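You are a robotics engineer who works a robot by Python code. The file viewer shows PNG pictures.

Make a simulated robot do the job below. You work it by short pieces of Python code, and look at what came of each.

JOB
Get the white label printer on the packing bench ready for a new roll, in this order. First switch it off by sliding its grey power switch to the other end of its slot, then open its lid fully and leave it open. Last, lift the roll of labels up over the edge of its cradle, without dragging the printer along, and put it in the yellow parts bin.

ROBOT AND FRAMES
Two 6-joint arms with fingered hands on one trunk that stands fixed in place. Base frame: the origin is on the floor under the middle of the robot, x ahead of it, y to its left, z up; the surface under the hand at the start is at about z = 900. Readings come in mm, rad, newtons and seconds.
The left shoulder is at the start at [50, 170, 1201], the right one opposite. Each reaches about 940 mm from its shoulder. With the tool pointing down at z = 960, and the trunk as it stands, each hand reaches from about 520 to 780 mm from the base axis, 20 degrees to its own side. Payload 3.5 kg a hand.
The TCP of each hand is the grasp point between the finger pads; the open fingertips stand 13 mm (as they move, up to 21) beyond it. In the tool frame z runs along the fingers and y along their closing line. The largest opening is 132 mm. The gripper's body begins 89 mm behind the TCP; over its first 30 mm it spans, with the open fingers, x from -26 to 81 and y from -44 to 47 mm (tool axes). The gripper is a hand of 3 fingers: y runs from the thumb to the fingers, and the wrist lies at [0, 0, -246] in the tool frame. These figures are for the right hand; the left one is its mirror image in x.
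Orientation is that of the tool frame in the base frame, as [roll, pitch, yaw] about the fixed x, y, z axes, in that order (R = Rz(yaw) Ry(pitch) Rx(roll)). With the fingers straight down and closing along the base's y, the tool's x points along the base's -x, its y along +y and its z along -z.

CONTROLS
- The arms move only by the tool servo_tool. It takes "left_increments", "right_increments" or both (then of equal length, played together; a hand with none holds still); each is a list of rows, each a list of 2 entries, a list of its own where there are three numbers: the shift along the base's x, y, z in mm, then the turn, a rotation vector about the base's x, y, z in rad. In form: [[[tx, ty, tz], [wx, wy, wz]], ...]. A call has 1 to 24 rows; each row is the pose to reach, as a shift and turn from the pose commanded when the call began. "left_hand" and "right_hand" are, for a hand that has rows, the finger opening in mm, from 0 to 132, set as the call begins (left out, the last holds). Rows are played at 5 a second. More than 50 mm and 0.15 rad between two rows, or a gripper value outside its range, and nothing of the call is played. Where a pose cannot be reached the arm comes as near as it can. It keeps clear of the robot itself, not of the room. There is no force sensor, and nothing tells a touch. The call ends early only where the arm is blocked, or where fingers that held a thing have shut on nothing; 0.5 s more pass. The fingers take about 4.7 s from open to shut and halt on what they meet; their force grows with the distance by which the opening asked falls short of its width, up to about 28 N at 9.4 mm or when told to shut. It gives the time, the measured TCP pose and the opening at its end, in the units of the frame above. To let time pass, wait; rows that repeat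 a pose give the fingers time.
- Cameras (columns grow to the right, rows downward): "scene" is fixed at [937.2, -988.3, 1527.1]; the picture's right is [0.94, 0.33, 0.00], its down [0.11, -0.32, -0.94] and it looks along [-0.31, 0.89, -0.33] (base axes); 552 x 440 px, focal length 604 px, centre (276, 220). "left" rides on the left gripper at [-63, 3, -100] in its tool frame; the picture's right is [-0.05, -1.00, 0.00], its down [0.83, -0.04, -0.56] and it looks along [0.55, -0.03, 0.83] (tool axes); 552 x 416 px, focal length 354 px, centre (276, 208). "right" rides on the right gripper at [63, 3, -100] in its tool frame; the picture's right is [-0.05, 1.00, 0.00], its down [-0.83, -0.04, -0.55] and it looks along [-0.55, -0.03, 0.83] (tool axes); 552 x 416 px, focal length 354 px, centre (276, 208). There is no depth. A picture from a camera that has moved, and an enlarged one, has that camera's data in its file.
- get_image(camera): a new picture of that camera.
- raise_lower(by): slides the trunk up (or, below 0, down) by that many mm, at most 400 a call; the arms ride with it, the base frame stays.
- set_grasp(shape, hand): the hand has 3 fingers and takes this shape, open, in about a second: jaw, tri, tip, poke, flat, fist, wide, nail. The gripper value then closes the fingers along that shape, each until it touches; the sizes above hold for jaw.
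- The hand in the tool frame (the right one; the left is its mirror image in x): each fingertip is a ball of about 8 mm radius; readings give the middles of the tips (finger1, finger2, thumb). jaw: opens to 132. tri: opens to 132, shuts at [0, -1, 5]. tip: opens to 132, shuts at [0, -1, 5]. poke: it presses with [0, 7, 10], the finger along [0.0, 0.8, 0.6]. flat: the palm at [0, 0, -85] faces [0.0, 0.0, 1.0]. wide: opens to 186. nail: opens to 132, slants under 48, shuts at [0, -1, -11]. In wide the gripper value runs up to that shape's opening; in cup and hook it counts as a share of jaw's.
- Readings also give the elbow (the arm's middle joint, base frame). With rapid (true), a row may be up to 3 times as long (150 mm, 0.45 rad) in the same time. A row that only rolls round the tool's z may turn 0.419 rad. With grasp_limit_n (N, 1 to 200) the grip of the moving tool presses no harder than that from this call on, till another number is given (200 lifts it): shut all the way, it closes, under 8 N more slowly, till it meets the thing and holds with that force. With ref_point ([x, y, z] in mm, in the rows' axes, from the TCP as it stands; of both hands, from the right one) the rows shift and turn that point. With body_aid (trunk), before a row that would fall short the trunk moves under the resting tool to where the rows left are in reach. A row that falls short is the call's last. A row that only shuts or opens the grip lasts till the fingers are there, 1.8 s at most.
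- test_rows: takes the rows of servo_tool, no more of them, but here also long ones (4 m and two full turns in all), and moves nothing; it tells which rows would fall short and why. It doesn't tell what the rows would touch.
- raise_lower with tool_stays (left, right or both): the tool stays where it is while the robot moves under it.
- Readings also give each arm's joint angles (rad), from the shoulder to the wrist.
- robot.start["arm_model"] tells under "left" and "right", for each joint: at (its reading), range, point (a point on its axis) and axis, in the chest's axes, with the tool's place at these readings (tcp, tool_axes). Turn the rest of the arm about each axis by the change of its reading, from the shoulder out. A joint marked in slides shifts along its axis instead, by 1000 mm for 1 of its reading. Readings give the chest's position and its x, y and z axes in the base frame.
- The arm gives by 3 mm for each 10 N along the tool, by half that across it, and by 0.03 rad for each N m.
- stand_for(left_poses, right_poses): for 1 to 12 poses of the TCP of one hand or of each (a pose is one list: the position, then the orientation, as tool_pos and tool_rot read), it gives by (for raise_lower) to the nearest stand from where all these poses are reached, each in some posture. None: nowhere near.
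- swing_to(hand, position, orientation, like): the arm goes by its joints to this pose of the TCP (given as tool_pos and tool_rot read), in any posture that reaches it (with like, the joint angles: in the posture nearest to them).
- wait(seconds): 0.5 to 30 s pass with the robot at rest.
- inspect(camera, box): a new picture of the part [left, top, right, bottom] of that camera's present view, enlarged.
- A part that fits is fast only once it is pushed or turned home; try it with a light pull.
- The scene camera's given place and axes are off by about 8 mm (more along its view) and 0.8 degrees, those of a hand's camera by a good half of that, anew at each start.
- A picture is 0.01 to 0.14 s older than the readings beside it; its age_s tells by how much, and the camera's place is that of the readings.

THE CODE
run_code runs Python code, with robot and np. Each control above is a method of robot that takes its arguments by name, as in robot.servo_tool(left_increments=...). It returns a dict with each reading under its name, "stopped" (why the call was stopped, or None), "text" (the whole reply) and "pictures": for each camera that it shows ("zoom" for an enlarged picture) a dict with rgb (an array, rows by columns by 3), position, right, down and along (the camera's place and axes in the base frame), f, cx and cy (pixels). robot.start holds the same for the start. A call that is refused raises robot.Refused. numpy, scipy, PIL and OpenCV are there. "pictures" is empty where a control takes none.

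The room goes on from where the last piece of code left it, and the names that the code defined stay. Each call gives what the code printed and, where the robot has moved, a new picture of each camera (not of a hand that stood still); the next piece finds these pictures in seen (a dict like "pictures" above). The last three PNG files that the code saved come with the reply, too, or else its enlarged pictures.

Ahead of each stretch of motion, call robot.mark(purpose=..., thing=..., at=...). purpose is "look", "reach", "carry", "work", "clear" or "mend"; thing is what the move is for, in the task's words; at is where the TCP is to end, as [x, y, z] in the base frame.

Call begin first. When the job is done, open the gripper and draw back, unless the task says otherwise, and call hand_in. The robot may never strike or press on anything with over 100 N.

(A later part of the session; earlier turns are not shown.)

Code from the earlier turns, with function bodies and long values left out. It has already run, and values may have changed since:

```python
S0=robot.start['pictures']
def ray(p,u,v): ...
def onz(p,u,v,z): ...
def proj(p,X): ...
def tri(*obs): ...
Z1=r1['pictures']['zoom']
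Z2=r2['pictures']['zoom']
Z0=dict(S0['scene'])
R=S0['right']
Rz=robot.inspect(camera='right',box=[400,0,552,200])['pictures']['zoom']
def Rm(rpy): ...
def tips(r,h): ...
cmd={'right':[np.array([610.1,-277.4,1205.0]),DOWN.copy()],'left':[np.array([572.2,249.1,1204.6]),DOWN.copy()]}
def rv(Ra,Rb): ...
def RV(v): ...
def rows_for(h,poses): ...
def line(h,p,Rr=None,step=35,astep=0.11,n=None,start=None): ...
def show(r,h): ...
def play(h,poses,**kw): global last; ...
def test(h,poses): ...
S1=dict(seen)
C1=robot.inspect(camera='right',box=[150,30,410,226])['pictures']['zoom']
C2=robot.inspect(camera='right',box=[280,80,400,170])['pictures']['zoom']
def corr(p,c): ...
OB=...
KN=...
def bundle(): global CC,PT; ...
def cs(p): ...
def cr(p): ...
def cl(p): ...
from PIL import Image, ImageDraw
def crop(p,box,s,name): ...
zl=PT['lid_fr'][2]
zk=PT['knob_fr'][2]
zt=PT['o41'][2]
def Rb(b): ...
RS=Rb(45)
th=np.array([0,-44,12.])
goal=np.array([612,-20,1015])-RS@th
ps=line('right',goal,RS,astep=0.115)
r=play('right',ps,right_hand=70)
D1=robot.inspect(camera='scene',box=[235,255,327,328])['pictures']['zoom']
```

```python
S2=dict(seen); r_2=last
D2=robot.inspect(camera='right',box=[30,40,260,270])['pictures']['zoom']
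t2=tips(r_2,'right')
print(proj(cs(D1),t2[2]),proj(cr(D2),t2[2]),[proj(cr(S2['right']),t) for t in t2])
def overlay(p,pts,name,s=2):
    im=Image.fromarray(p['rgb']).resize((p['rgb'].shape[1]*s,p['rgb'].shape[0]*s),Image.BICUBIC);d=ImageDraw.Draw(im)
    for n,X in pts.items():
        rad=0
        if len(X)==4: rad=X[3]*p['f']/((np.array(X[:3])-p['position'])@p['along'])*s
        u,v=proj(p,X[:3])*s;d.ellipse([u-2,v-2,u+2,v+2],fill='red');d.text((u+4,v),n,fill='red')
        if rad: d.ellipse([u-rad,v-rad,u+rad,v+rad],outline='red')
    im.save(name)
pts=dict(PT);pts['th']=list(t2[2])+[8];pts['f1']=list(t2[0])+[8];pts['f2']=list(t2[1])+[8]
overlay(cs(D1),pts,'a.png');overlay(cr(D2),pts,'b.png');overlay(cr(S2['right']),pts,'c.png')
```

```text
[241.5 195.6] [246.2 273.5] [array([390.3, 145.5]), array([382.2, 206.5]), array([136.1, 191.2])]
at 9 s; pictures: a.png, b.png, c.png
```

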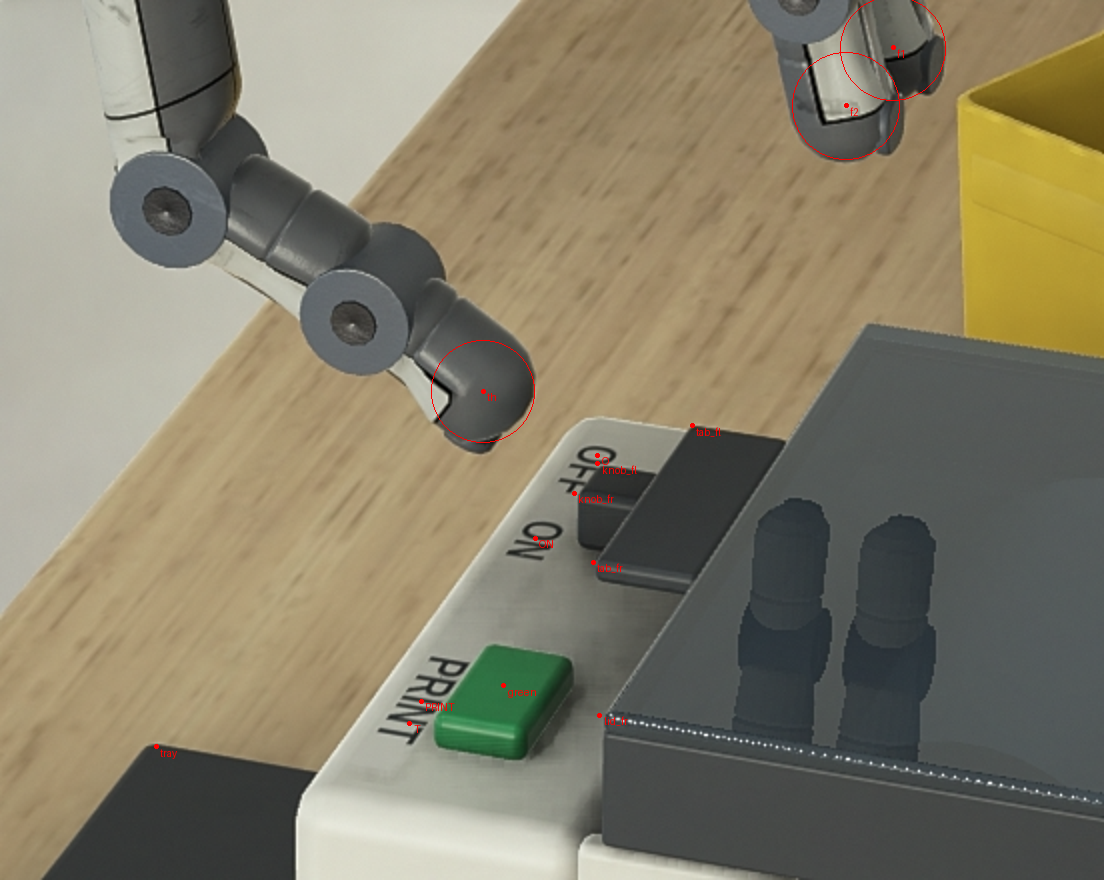

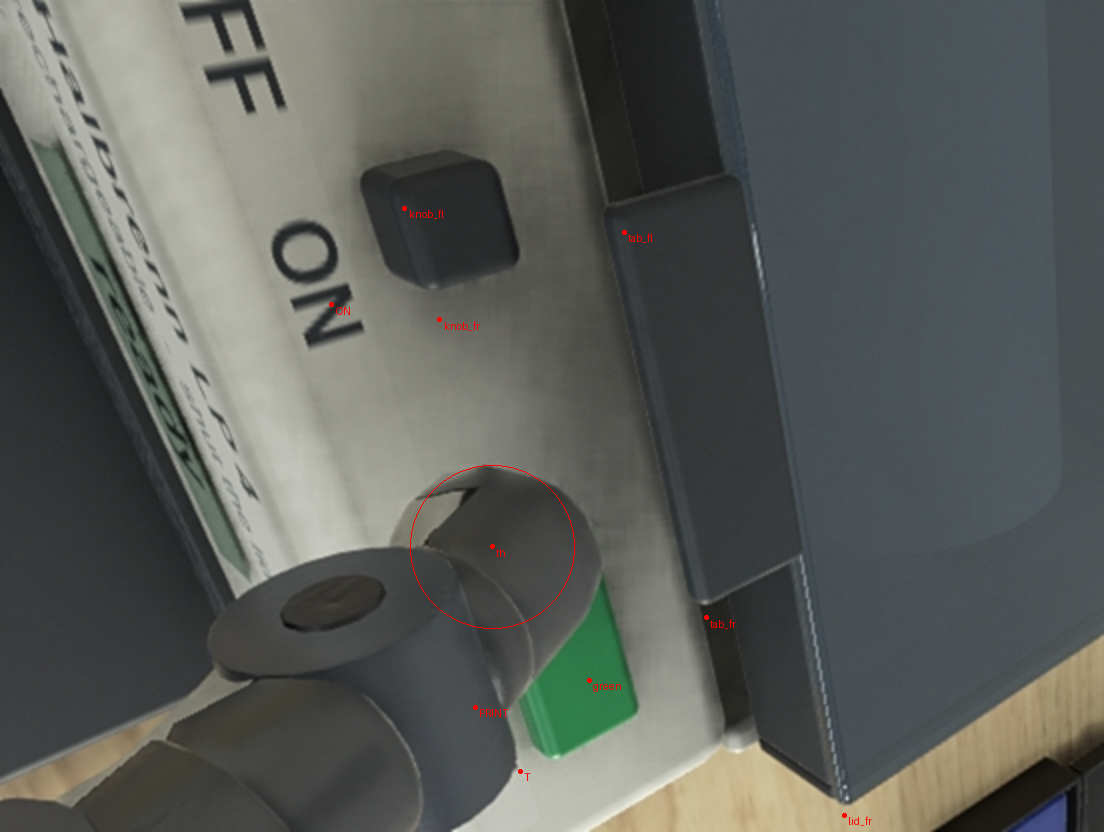

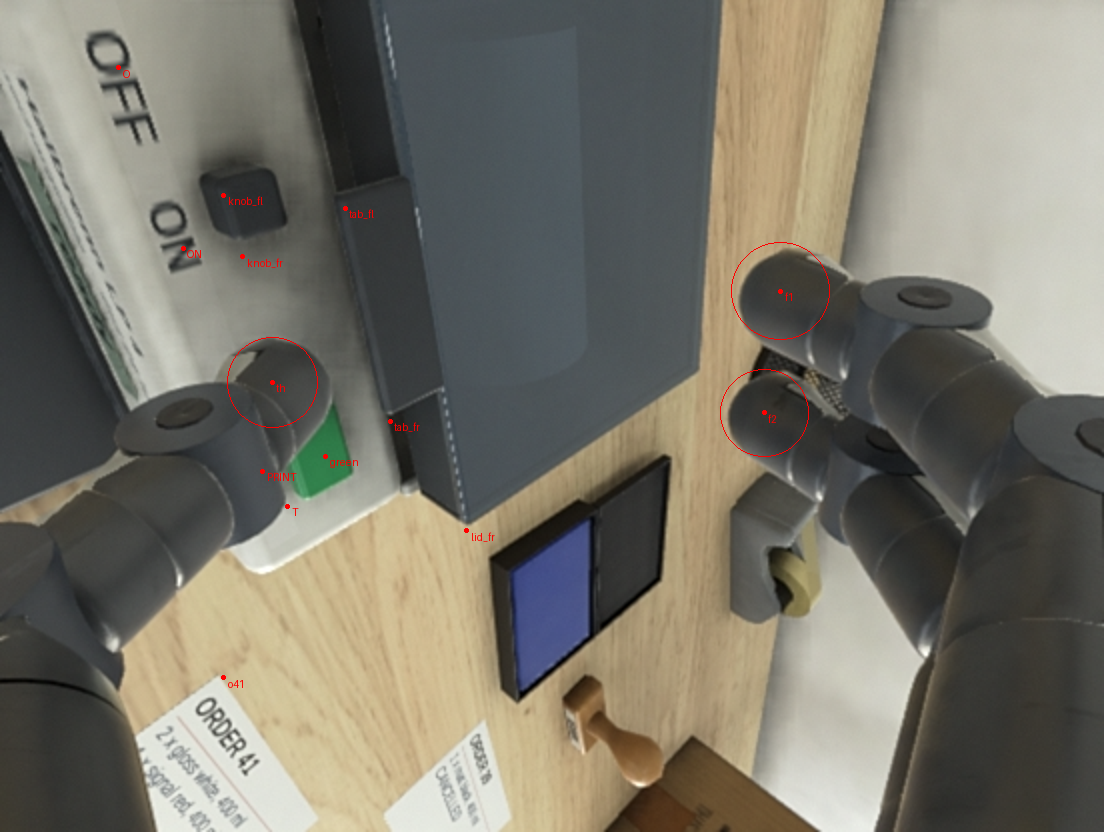

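```python
H2=S2['right']
OB['ON'].append(('right',D2,158.5,142));OB['O'].append(('right',H2,54.5,26.5))
OB['knob_fr'].append(('right',D2,217,146));OB['knob_fl'].append(('right',D2,197,90))
OB['tab_fl'].append(('right',D2,311,105));OB['tab_fr'].append(('right',D2,354,302));OB['lid_fr'].append(('right',D2,423,402))
OB['o41'].append(('right',H2,110,337))
OB['lid_br']=[('right',H2,349.5,185),('scene',Z0,402,221)]
KN+= [('scene',D1,241.5,194,t2[2]),('scene',D1,423,54,t2[1]),('right',H2,395,149,t2[0]),('right',H2,387,209,t2[1])]
bundle()
```

```text
cost 28.825871083524518
scene [-2.9 -4.7 -5.5] [-10.7   9.2  -0.3]
right [2.3 0.7 1.2] [-0.7  2.1  9.2]
left [ 1.9 -1.8 -4.6] [ 3.8  3.3 -2.4]
green [624.2 -58.6 991.9] [0.4 0.4 0.8] [[0.9, -2.1], [0.0, -0.5], [-0.2, 0.4]]
tab_fr [ 634.5  -46.7 1009.2] [0.4 0.4 0.8] [[-1.1, -1.2], [-0.1, 1.4], [-1.1, 0.1]]
tab_fl [ 635.2    2.4 1008.5] [0.4 0.3 0.8] [[1.6, 0.1], [0.3, 0.4], [-0.3, 0.3]]
lid_fr [ 650.1  -91.5 1008.6] [0.4 0.4 0.6] [[-1.8, 0.9], [-0.6, 1.1], [0.7, 0.7], [-1.4, -0.2]]
knob_fr [618.2  -4.1 996.1] [0.4 0.3 0.9] [[-0.3, 3.8], [2.2, 1.7], [-0.4, 0.7]]
knob_fl [618.    7.6 995.7] [0.4 0.3 0.9] [[1.2, 3.0], [1.8, -1.2], [0.4, 0.4]]
ON [610.3  -2.7 986.6] [0.3 0.3 0.9] [[2.5, -0.3], [-0.1, -4.3], [1.1, -0.3]]
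O [610.7  29.1 986.3] [0.4 0.4 1. ] [[-0.5, 1.8], [0.3, -2.4], [0.2, 0.2], [1.2, -0.4]]
PRINT [610.6 -57.9 986.2] [0.4 0.4 1.1] [[-0.1, 0.0], [0.0, 0.0]]
T [612.6 -68.9 988.7] [0.4 0.4 0.9] [[0.0, 0.3], [-0.1, -0.3]]
tray [528.   38.4 912.2] [0.9 1.1 1.4] [[-1.2, -0.5], [-0.1, -0.7]]
tablecorner [482.5 485.2 903.9] [3.  6.5 5. ] [[0.6, 0.2], [0.0, 0.2]]
o41 [ 593.  -194.2  903.2] [0.6 0.9 1.2] [[-0.0, -0.3], [-0.9, -0.4], [2.2, -0.2], [-0.3, -0.6]]
lid_br [ 760.6  -92.8 1008.6] [0.9 0.9 0.9] [[-0.5, 0.3], [0.8, -0.6]]
at 9 s; pictures: none, as the robot has not moved
```

```python
off=cmd['right'][0]-tips(last,'right')[2]   # thumb tip -> commanded TCP
def TH(x,y,z): return np.array([x,y,z])+off
ps=[(TH(*p),RS) for p in [(610,-19,1015),(616,-18.5,1006),(621,-17.5,999),(622.5,-16,996.5)]]
r=play('right',ps);print(tips(r,'right')[2])
robot.mark(purpose='work',thing='grey power switch: slide it to OFF',at=TH(622.5,8.5,996.5).tolist())
ps=[(TH(622.5,y,996.5),RS) for y in (-12.5,-9,-5,-1,3,6,8.5)]
r=play('right',ps);print(tips(r,'right')[2])
E1=robot.inspect(camera='scene',box=[235,255,327,328])['pictures']['zoom']
overlay(cs(E1),PT,'a.png')
```

```text
t 9.9 stopped None right [649.8, -16.2, 1030.8] [2.353, -0.003, 1.572] w 69.5 [[11.7, 43.1, 4.7], [-11.9, 42.8, 3.9], [-0.2, -45.0, 4.2]] q [-0.346, 1.581, 0.0, 0.031, -0.323, -0.848, 0.466] chest [0.9, 0.9, 1201.0]
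[621.1 -16.3 995.9]
t 11.5 stopped None right [650.0, 8.2, 1030.7] [2.351, -0.001, 1.573] w 69.5 [[11.7, 43.1, 4.7], [-11.9, 42.8, 3.9], [-0.2, -45.0, 4.2]] q [-0.396, 1.581, 0.0, 0.04, -0.367, -0.864, 0.529] chest [0.9, 0.8, 1201.0]
[621.3   8.  995.8]
at 12 s; pictures: scene, right, a.png
```

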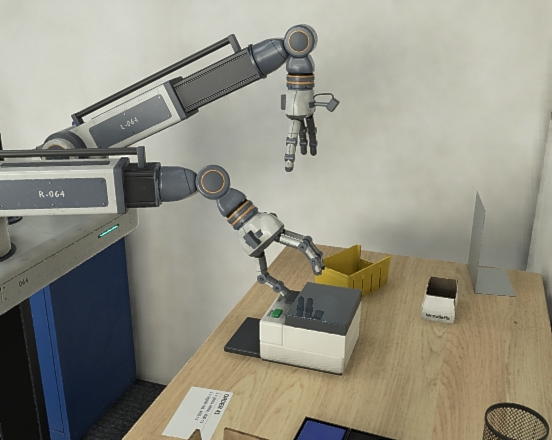

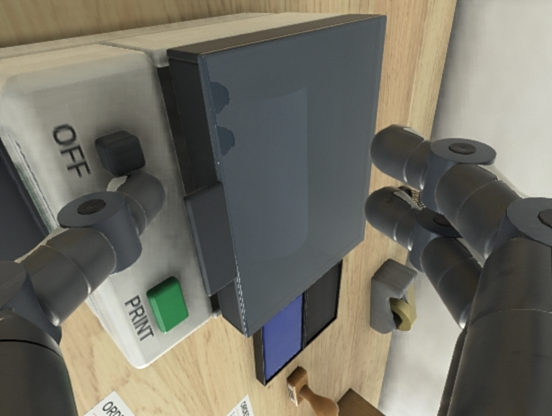

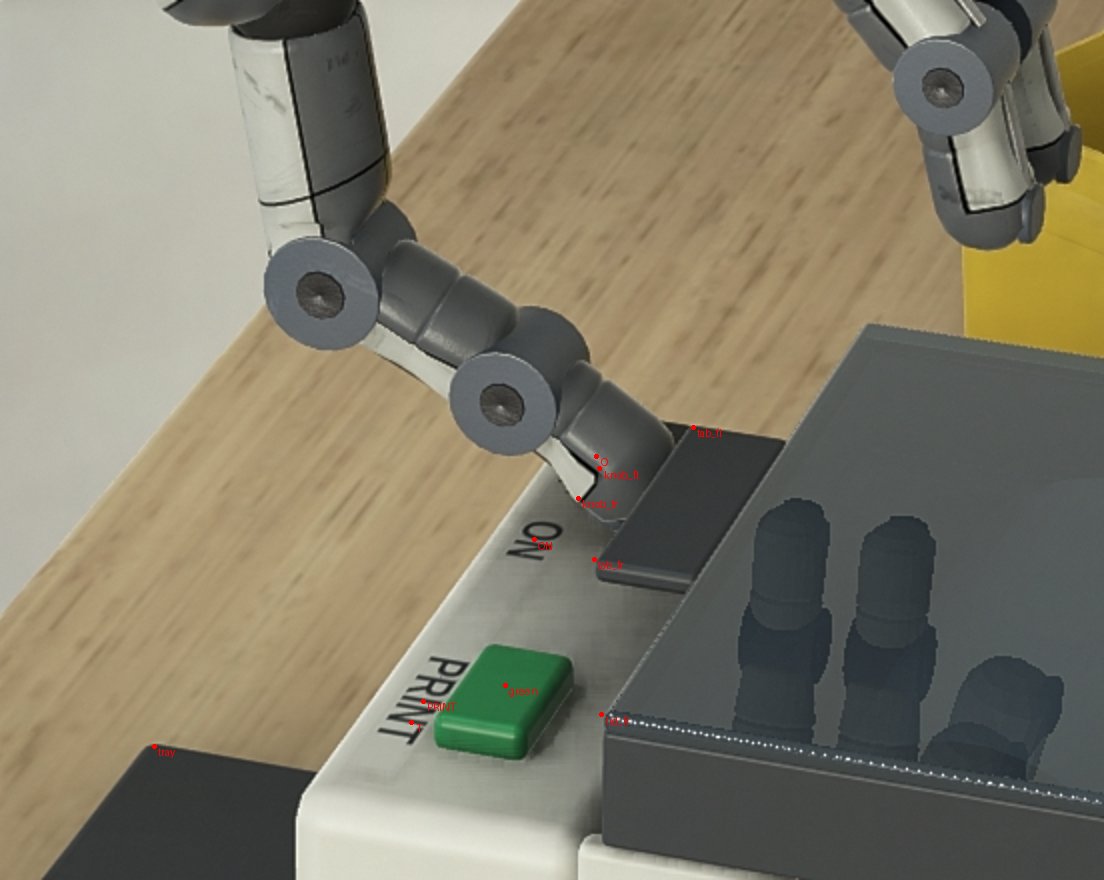

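```python
S3=dict(seen);r_3=last
E2=robot.inspect(camera='right',box=[0,80,180,260])['pictures']['zoom']
pts=dict(PT);pts['th']=list(tips(last,'right')[2])+[8]
for d in (20,24): pts['k%d'%d]=PT['knob_fr']+[0,d,0]; pts['kl%d'%d]=PT['knob_fl']+[0,d,0]
overlay(cr(E2),pts,'a.png');overlay(cr(S3['right']),pts,'b.png')
```

```text
at 12 s; pictures: a.png, b.png
```

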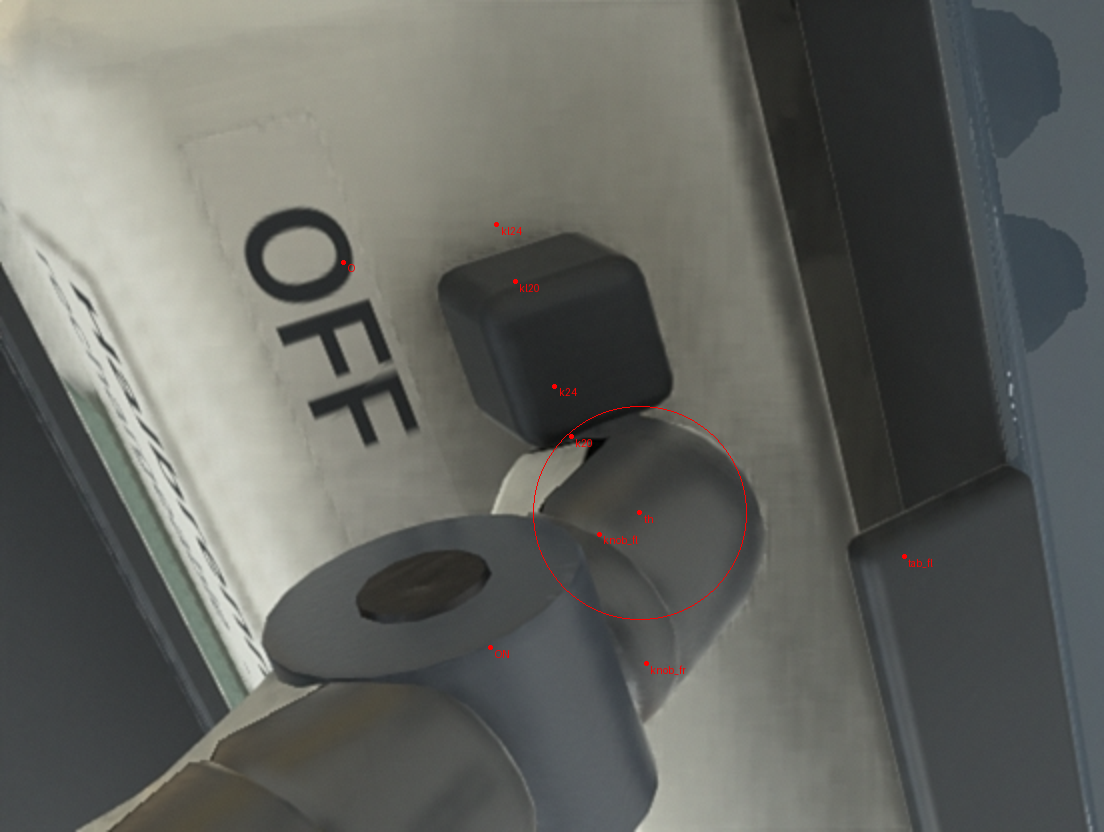

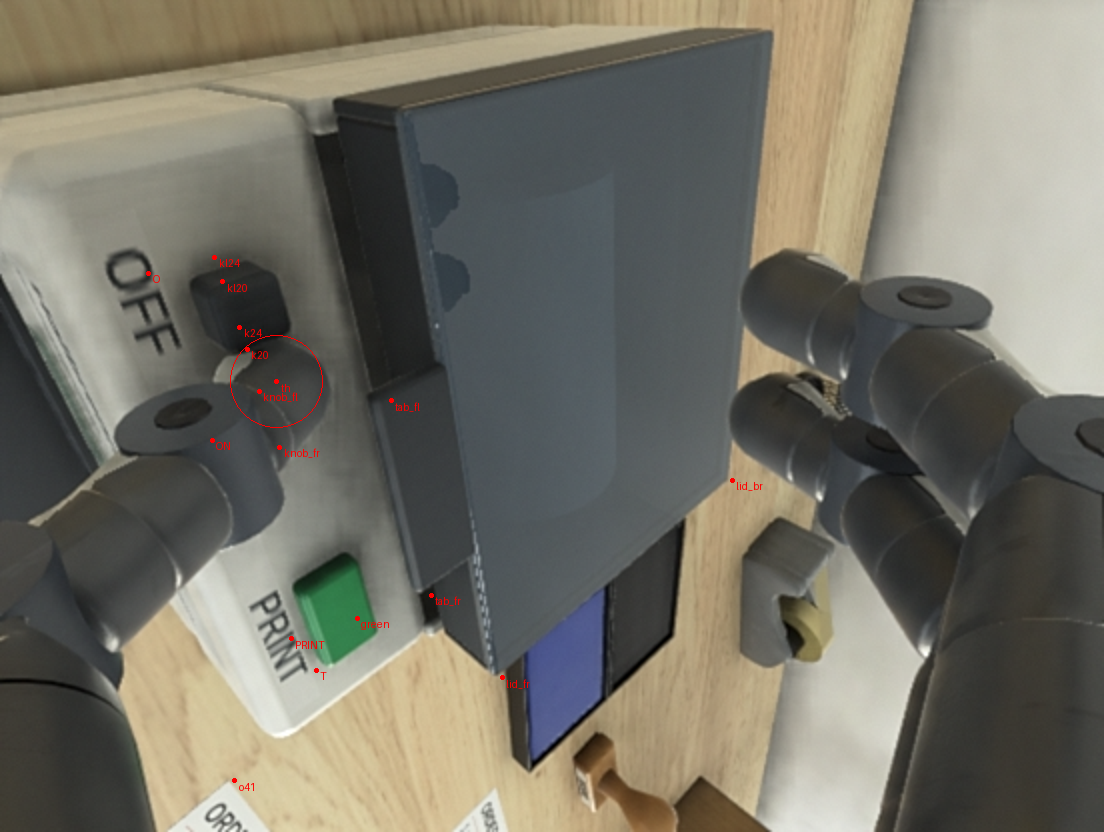

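```python
robot.mark(purpose='work',thing='grey power switch: slide it to the end of its slot',at=TH(622.5,11.5,996.5).tolist())
r=play('right',[(TH(622.5,y,996.3),RS) for y in (10,11.5)]);print(tips(r,'right')[2])
E3=robot.inspect(camera='right',box=[0,80,180,260])['pictures']['zoom']
E4=robot.inspect(camera='scene',box=[235,255,327,328])['pictures']['zoom']
pts['th']=list(tips(last,'right')[2])+[8]
overlay(cr(E3),pts,'a.png');overlay(cs(E4),pts,'b.png')
```

```text
t 12.2 stopped None right [650.9, 11.1, 1031.2] [2.352, -0.001, 1.573] w 69.5 [[11.7, 43.1, 4.7], [-11.9, 42.8, 3.9], [-0.2, -45.0, 4.2]] q [-0.401, 1.581, 0.0, 0.04, -0.37, -0.866, 0.534] chest [0.8, 0.8, 1201.1]
[622.2  10.9 996.3]
at 12 s; pictures: scene, a.png, b.png
```

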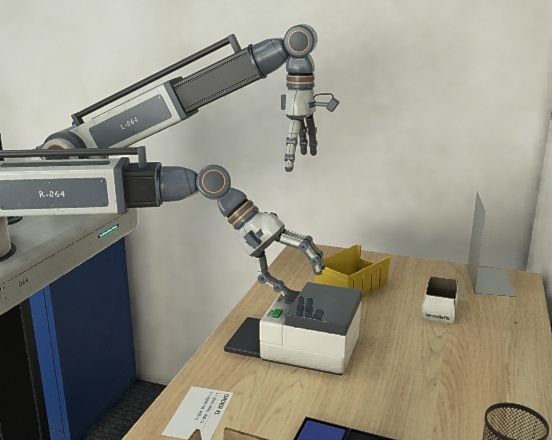

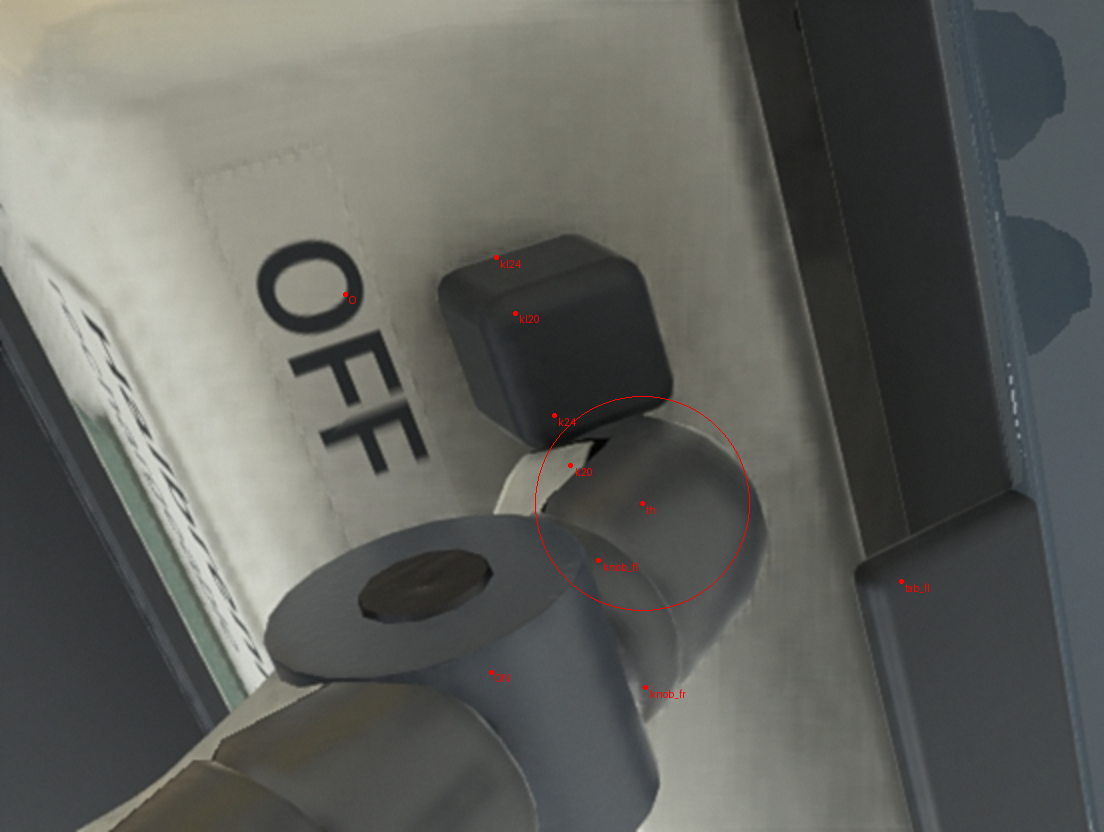

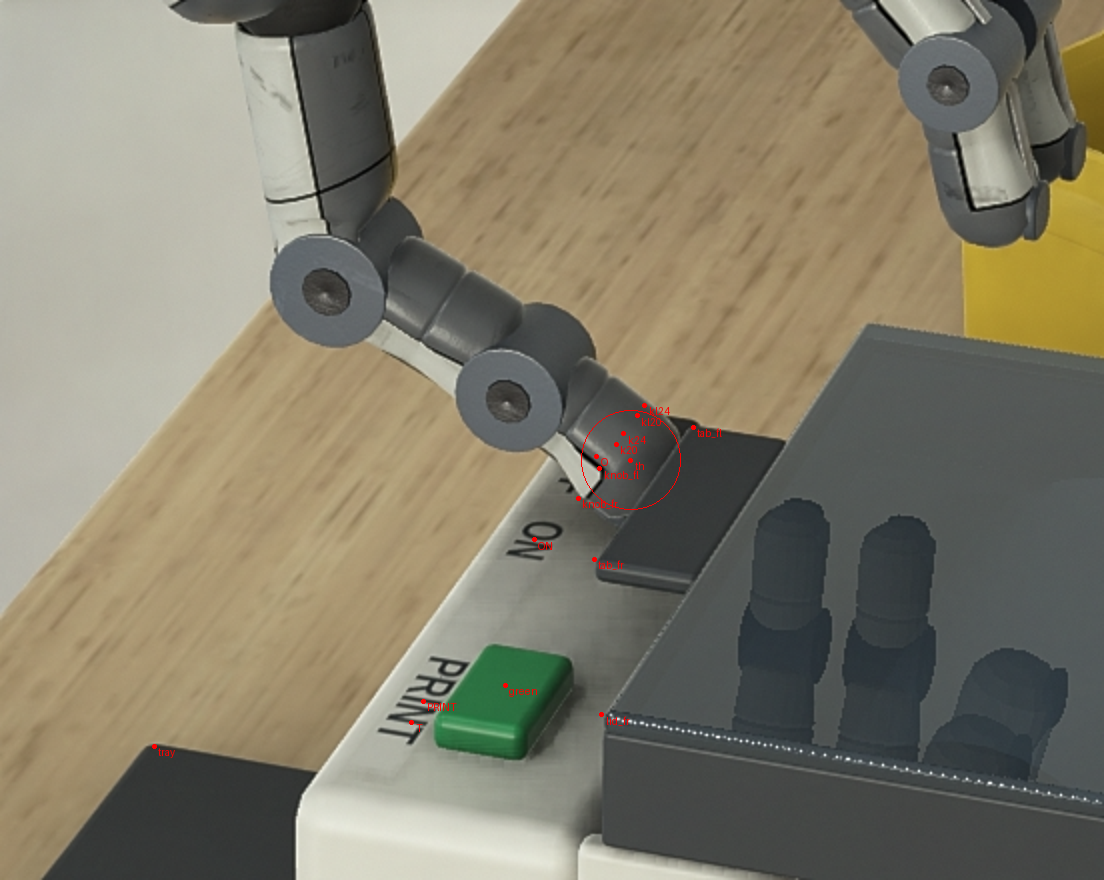

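```python
robot.mark(purpose='work',thing='grey power switch: slide it to the end of its slot',at=TH(622.5,15,996.5).tolist())
r=play('right',[(TH(622.5,y,996.3),RS) for y in (13.3,15)]);print(tips(r,'right')[2])
E5=robot.inspect(camera='right',box=[0,80,180,260])['pictures']['zoom']
E6=robot.inspect(camera='scene',box=[235,255,327,328])['pictures']['zoom']
pts['th']=list(tips(last,'right')[2])+[8]
overlay(cr(E5),pts,'a.png');overlay(cs(E6),pts,'b.png')
```

```text
t 12.9 stopped None right [650.0, 14.2, 1030.9] [2.352, 0.001, 1.573] w 69.6 [[11.7, 43.1, 4.7], [-11.9, 42.8, 3.9], [-0.2, -45.0, 4.2]] q [-0.408, 1.581, 0.0, 0.044, -0.377, -0.869, 0.541] chest [0.8, 0.6, 1201.1]
[621.3  13.9 996. ]
at 13 s; pictures: scene, right, a.png, b.png
```

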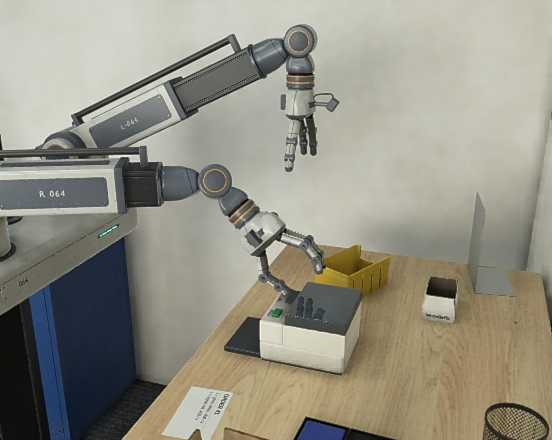

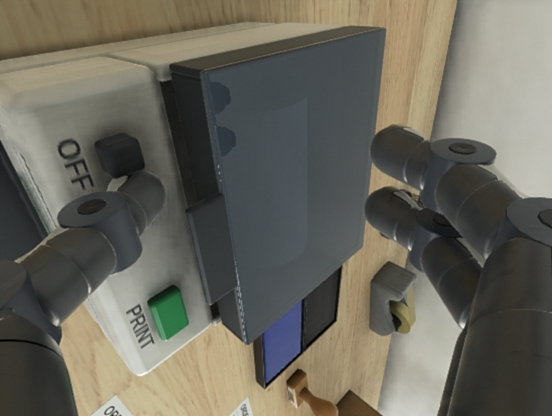

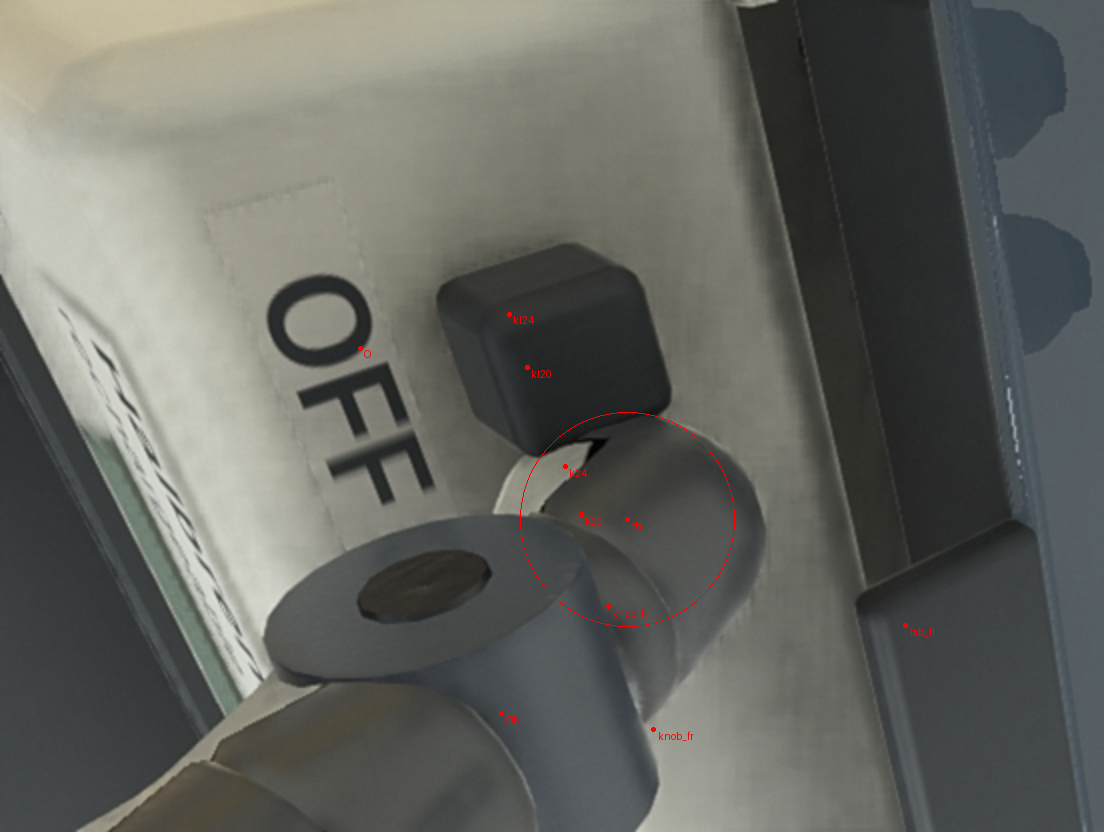

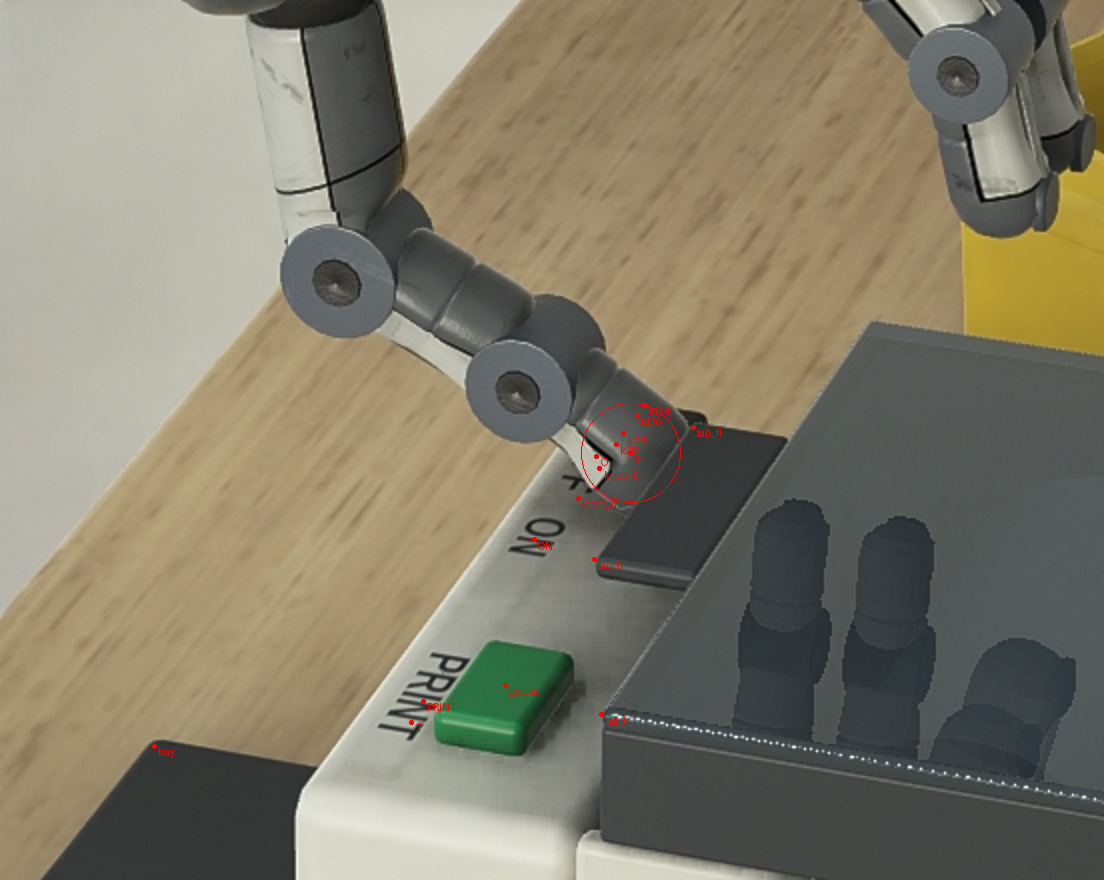

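```python
F0=robot.inspect(camera='scene',box=[300,280,392,353])['pictures']['zoom']
F1=robot.inspect(camera='scene',box=[240,225,400,353])['pictures']['zoom']
F2=robot.inspect(camera='right',box=[230,0,430,150])['pictures']['zoom']
```

```text
at 13 s; pictures: 048_zoom.png, 049_zoom.png, 050_zoom.png
```

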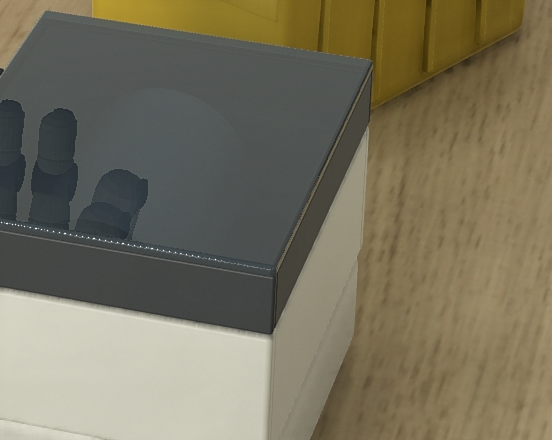

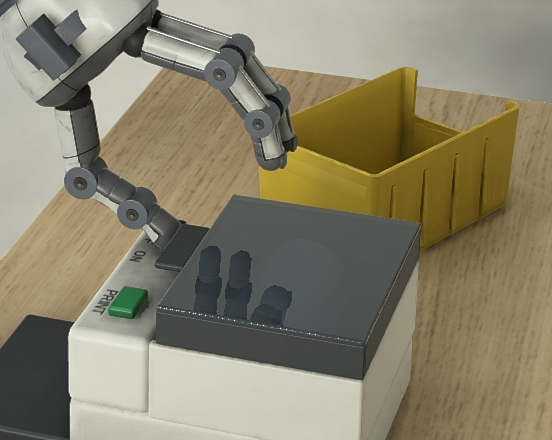

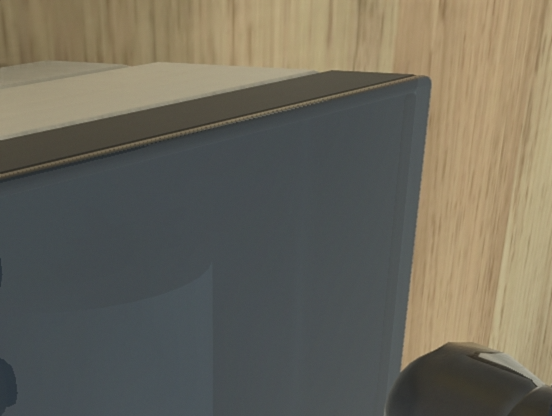

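```python
robot.mark(purpose='reach',thing='tab of the printer lid',at=TH(637.5,-20,996).tolist())
r=play('right',[(TH(*p),RS) for p in [(622,8,996.3),(621.5,-3,996.3),(622.5,-13,996.2),(627,-19,996),(633,-20,996),(637.5,-20,996)]]);print(tips(r,'right')[2])
def arc(h,p,deg): 
    h=np.array([h[0],p[1],h[1]]);return h+RV([0,np.radians(deg),0])@(np.array(p)-h)
HG=(761,990);P0=(638.5,-20,996)
robot.mark(purpose='work',thing='printer lid: open it',at=TH(*arc(HG,P0,25)).tolist())
r=play('right',[(TH(*arc(HG,P0,a)),RS) for a in (2,5,9,14,20,25)]);print(tips(r,'right')[2])
G1=robot.inspect(camera='scene',box=[240,225,400,353])['pictures']['zoom']
```

```text
t 14.6 stopped None right [665.1, -20.4, 1031.2] [2.354, -0.001, 1.574] w 70.6 [[11.7, 43.1, 4.7], [-11.9, 42.8, 3.9], [0.9, -46.1, 3.9]] q [-0.325, 1.581, 0.0, 0.044, -0.305, -0.841, 0.44] chest [0.8, 0.9, 1201.0]
[635.3 -19.6 995.8]
t 16.3 stopped None right [680.3, -20.0, 1081.4] [2.354, -0.001, 1.574] w 69.6 [[11.7, 43.1, 4.7], [-11.9, 42.8, 3.9], [0.1, -43.6, 4.3]] q [-0.316, 1.684, 0.0, 0.061, -0.274, -0.939, 0.389] chest [0.9, 0.9, 1201.0]
[ 652.6  -20.  1047.5]
at 16 s; pictures: scene, right, 053_zoom.png
```

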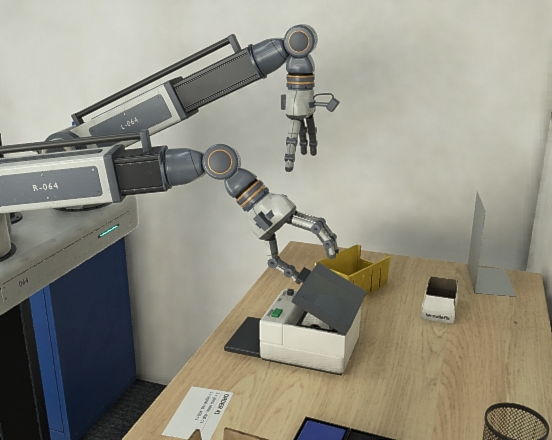

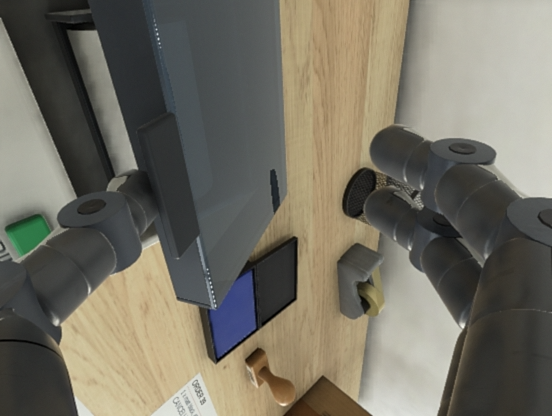

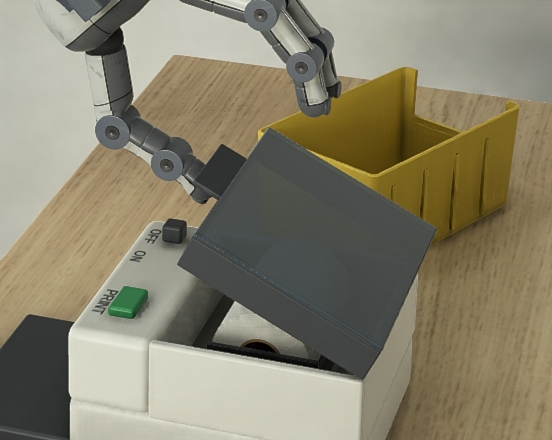

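```python
def ony(p,u,v,y):
    o,d=ray(p,u,v); return o+d*(y-o[1])/d[1]
for n,(u,v) in dict(fb=(177,266),ft=(194,236),bb=(362,379),bt=(381,349)).items(): print(n,ony(cs(G1),u,v,-91.5))
for n,(u,v) in dict(fb=(157,343),ft=(158,306),bb=(362,379),bt=(365,343)).items(): print(n,ony(cs(F1),u,v,-91.5))
G2=robot.inspect(camera='right',box=[60,90,260,290])['pictures']['zoom']
G3=robot.inspect(camera='scene',box=[265,245,357,318])['pictures']['zoom']
overlay(cs(G3),{'th':list(tips(last,'right')[2])+[8],'tab':arc((760,988),(634.7,-20,1005),25),'tabr':arc((760,988),(634.7,-46,1009),25)},'a.png');overlay(cr(G2),{},'b.png',1)
ps=[(TH(*arc((760,988),(638.5,-20,996),a)),RS) for a in range(32,125,8)]
test('right',ps)
```

```text
fb [ 661.   -91.5 1034.3]
ft [ 669.7  -91.5 1052.8]
bb [758.8 -91.5 987.7]
bt [ 767.6  -91.5 1006.5]
fb [650.8 -91.5 987.9]
ft [ 651.1  -91.5 1009.6]
bb [758.8 -91.5 987.7]
bt [ 759.5  -91.5 1008.3]
every row is in reach
right fingertips at the last pose, as now bent (base frame): [[890.0, -8.0, 1151.0], [890.0, -32.0, 1151.0], [828.0, -20.0, 1090.0]]
at 16 s; pictures: scene, a.png, b.png
```

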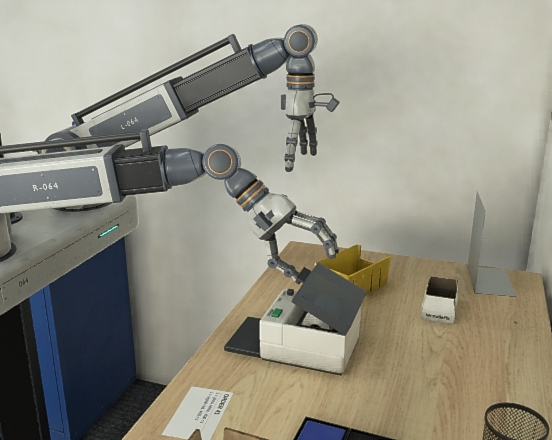

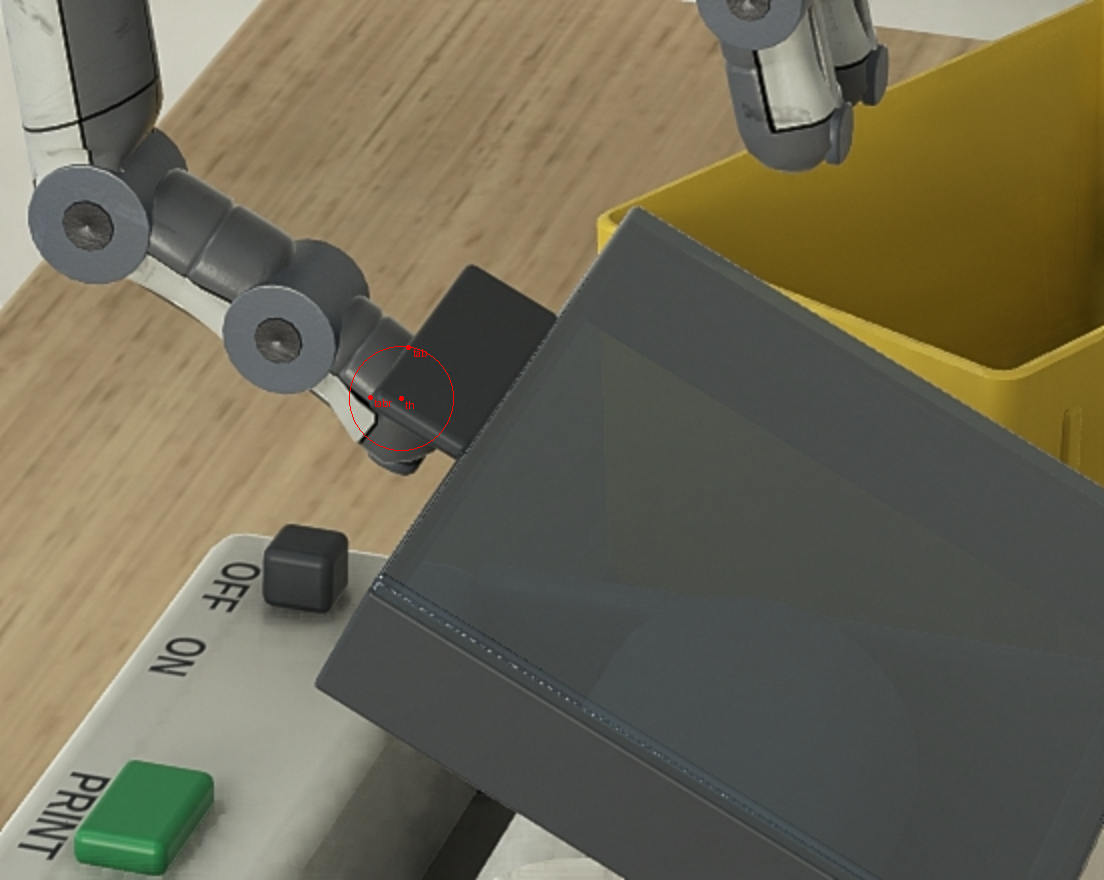

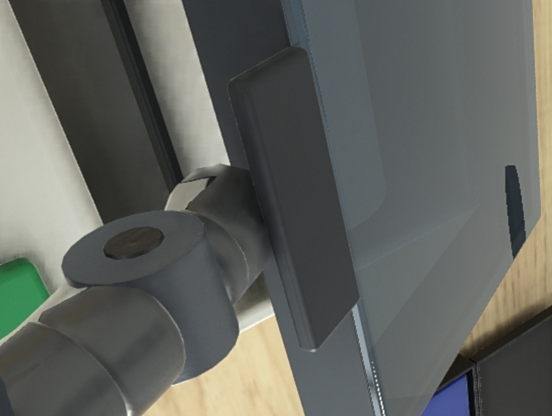

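```python
HG=(759.5,987.7);P0=(638,-20,996)
robot.mark(purpose='work',thing='printer lid: open it fully',at=TH(*arc(HG,P0,100)).tolist())
r=play('right',[(TH(*arc(HG,P0,a)),RS) for a in (29,35,42,49,56,63,70,77,83,89,93,97,100)]);print(tips(r,'right')[2])
G4=robot.inspect(camera='scene',box=[240,215,440,375])['pictures']['zoom']
overlay(cs(G4),{str(a):arc(HG,(650.8,-91.5,987.9),a) for a in (90,100,110,120)},'a.png')
```

```text
t 19.2 stopped None right [816.7, -21.1, 1139.7] [2.356, -0.002, 1.572] w 69.9 [[11.7, 43.1, 4.7], [-11.9, 42.8, 3.9], [0.1, -43.6, 4.3]] q [-0.246, 1.756, 0.0, 0.199, -0.204, -0.993, 0.288] chest [1.1, 0.8, 1201.0]
[ 788.9  -21.  1105.8]
at 19 s; pictures: scene, right, a.png
```

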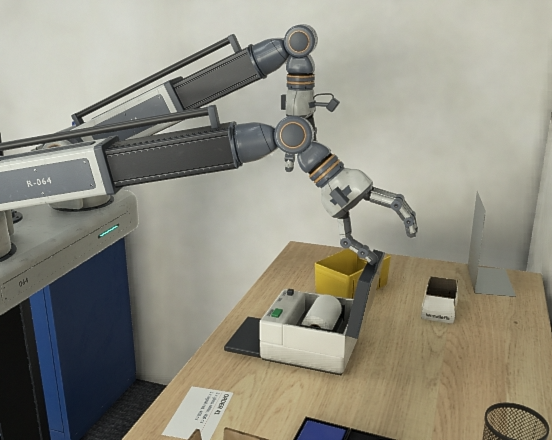

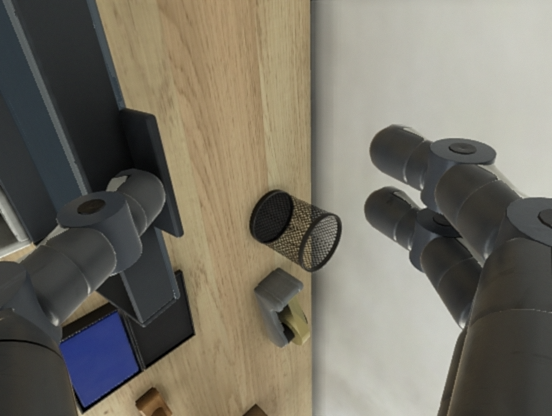

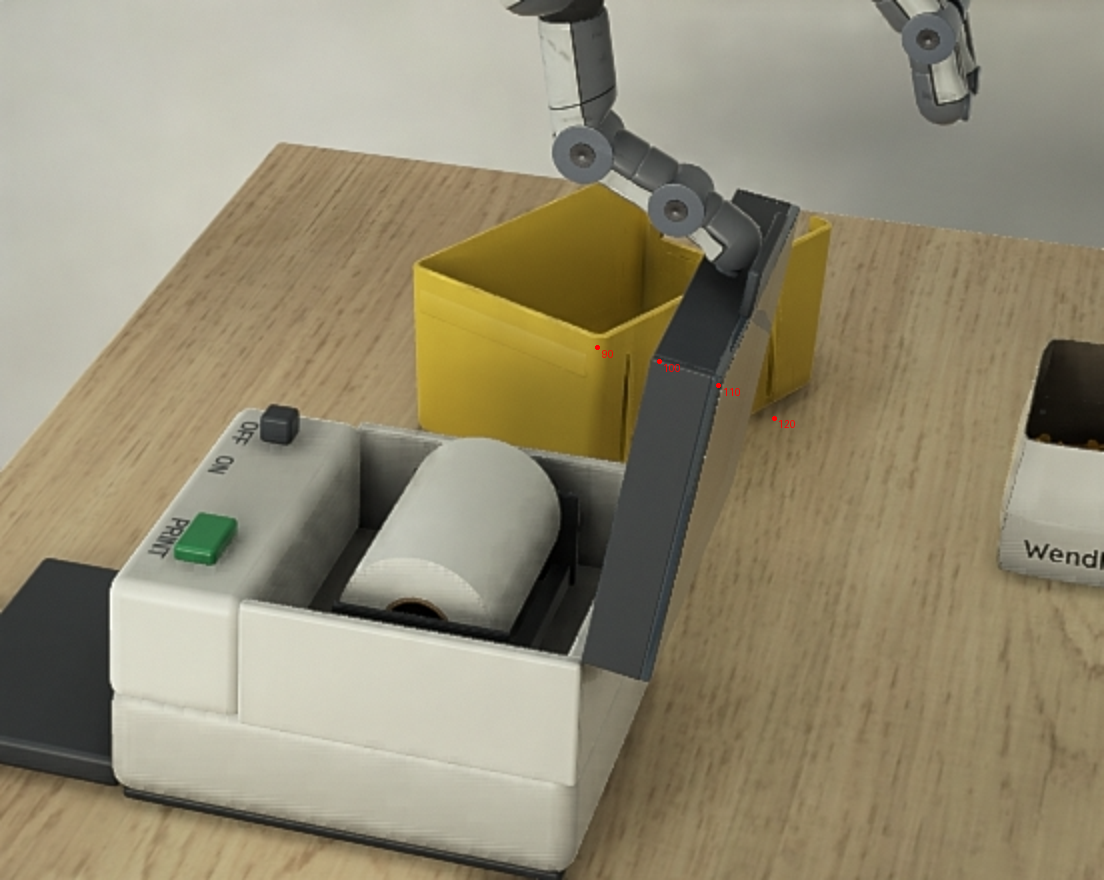

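```python
robot.mark(purpose='work',thing='printer lid: open it fully',at=TH(*arc(HG,P0,107)).tolist())
r=play('right',[(TH(*arc(HG,(637.5,-20,996),a)),RS) for a in (102.5,105,107)]);print(tips(r,'right')[2], arc(HG,(637.5,-20,996),107))
G5=robot.inspect(camera='scene',box=[240,215,440,375])['pictures']['zoom']
ref={str(a):arc(HG,(650.8,-91.5,987.9),a) for a in (100,105,110,115,120)}
ref['h']=ony(cs(G4),291,331,-91.5);ref['f']=ony(cs(G4),120,300,-91.5);ref['b']=ony(cs(G4),63,398,-91.5)
overlay(cs(G5),ref,'a.png')
```

```text
t 20.3 stopped None right [830.6, -19.4, 1137.0] [2.359, 0.0, 1.574] w 69.0 [[11.7, 43.1, 4.7], [-11.9, 42.8, 3.9], [0.1, -43.6, 4.3]] q [-0.241, 1.749, 0.0, 0.213, -0.199, -0.99, 0.281] chest [0.6, 0.8, 1201.0]
[ 802.7  -19.4 1103.2] [ 803.1  -20.  1101.9]
at 20 s; pictures: scene, right, a.png
```

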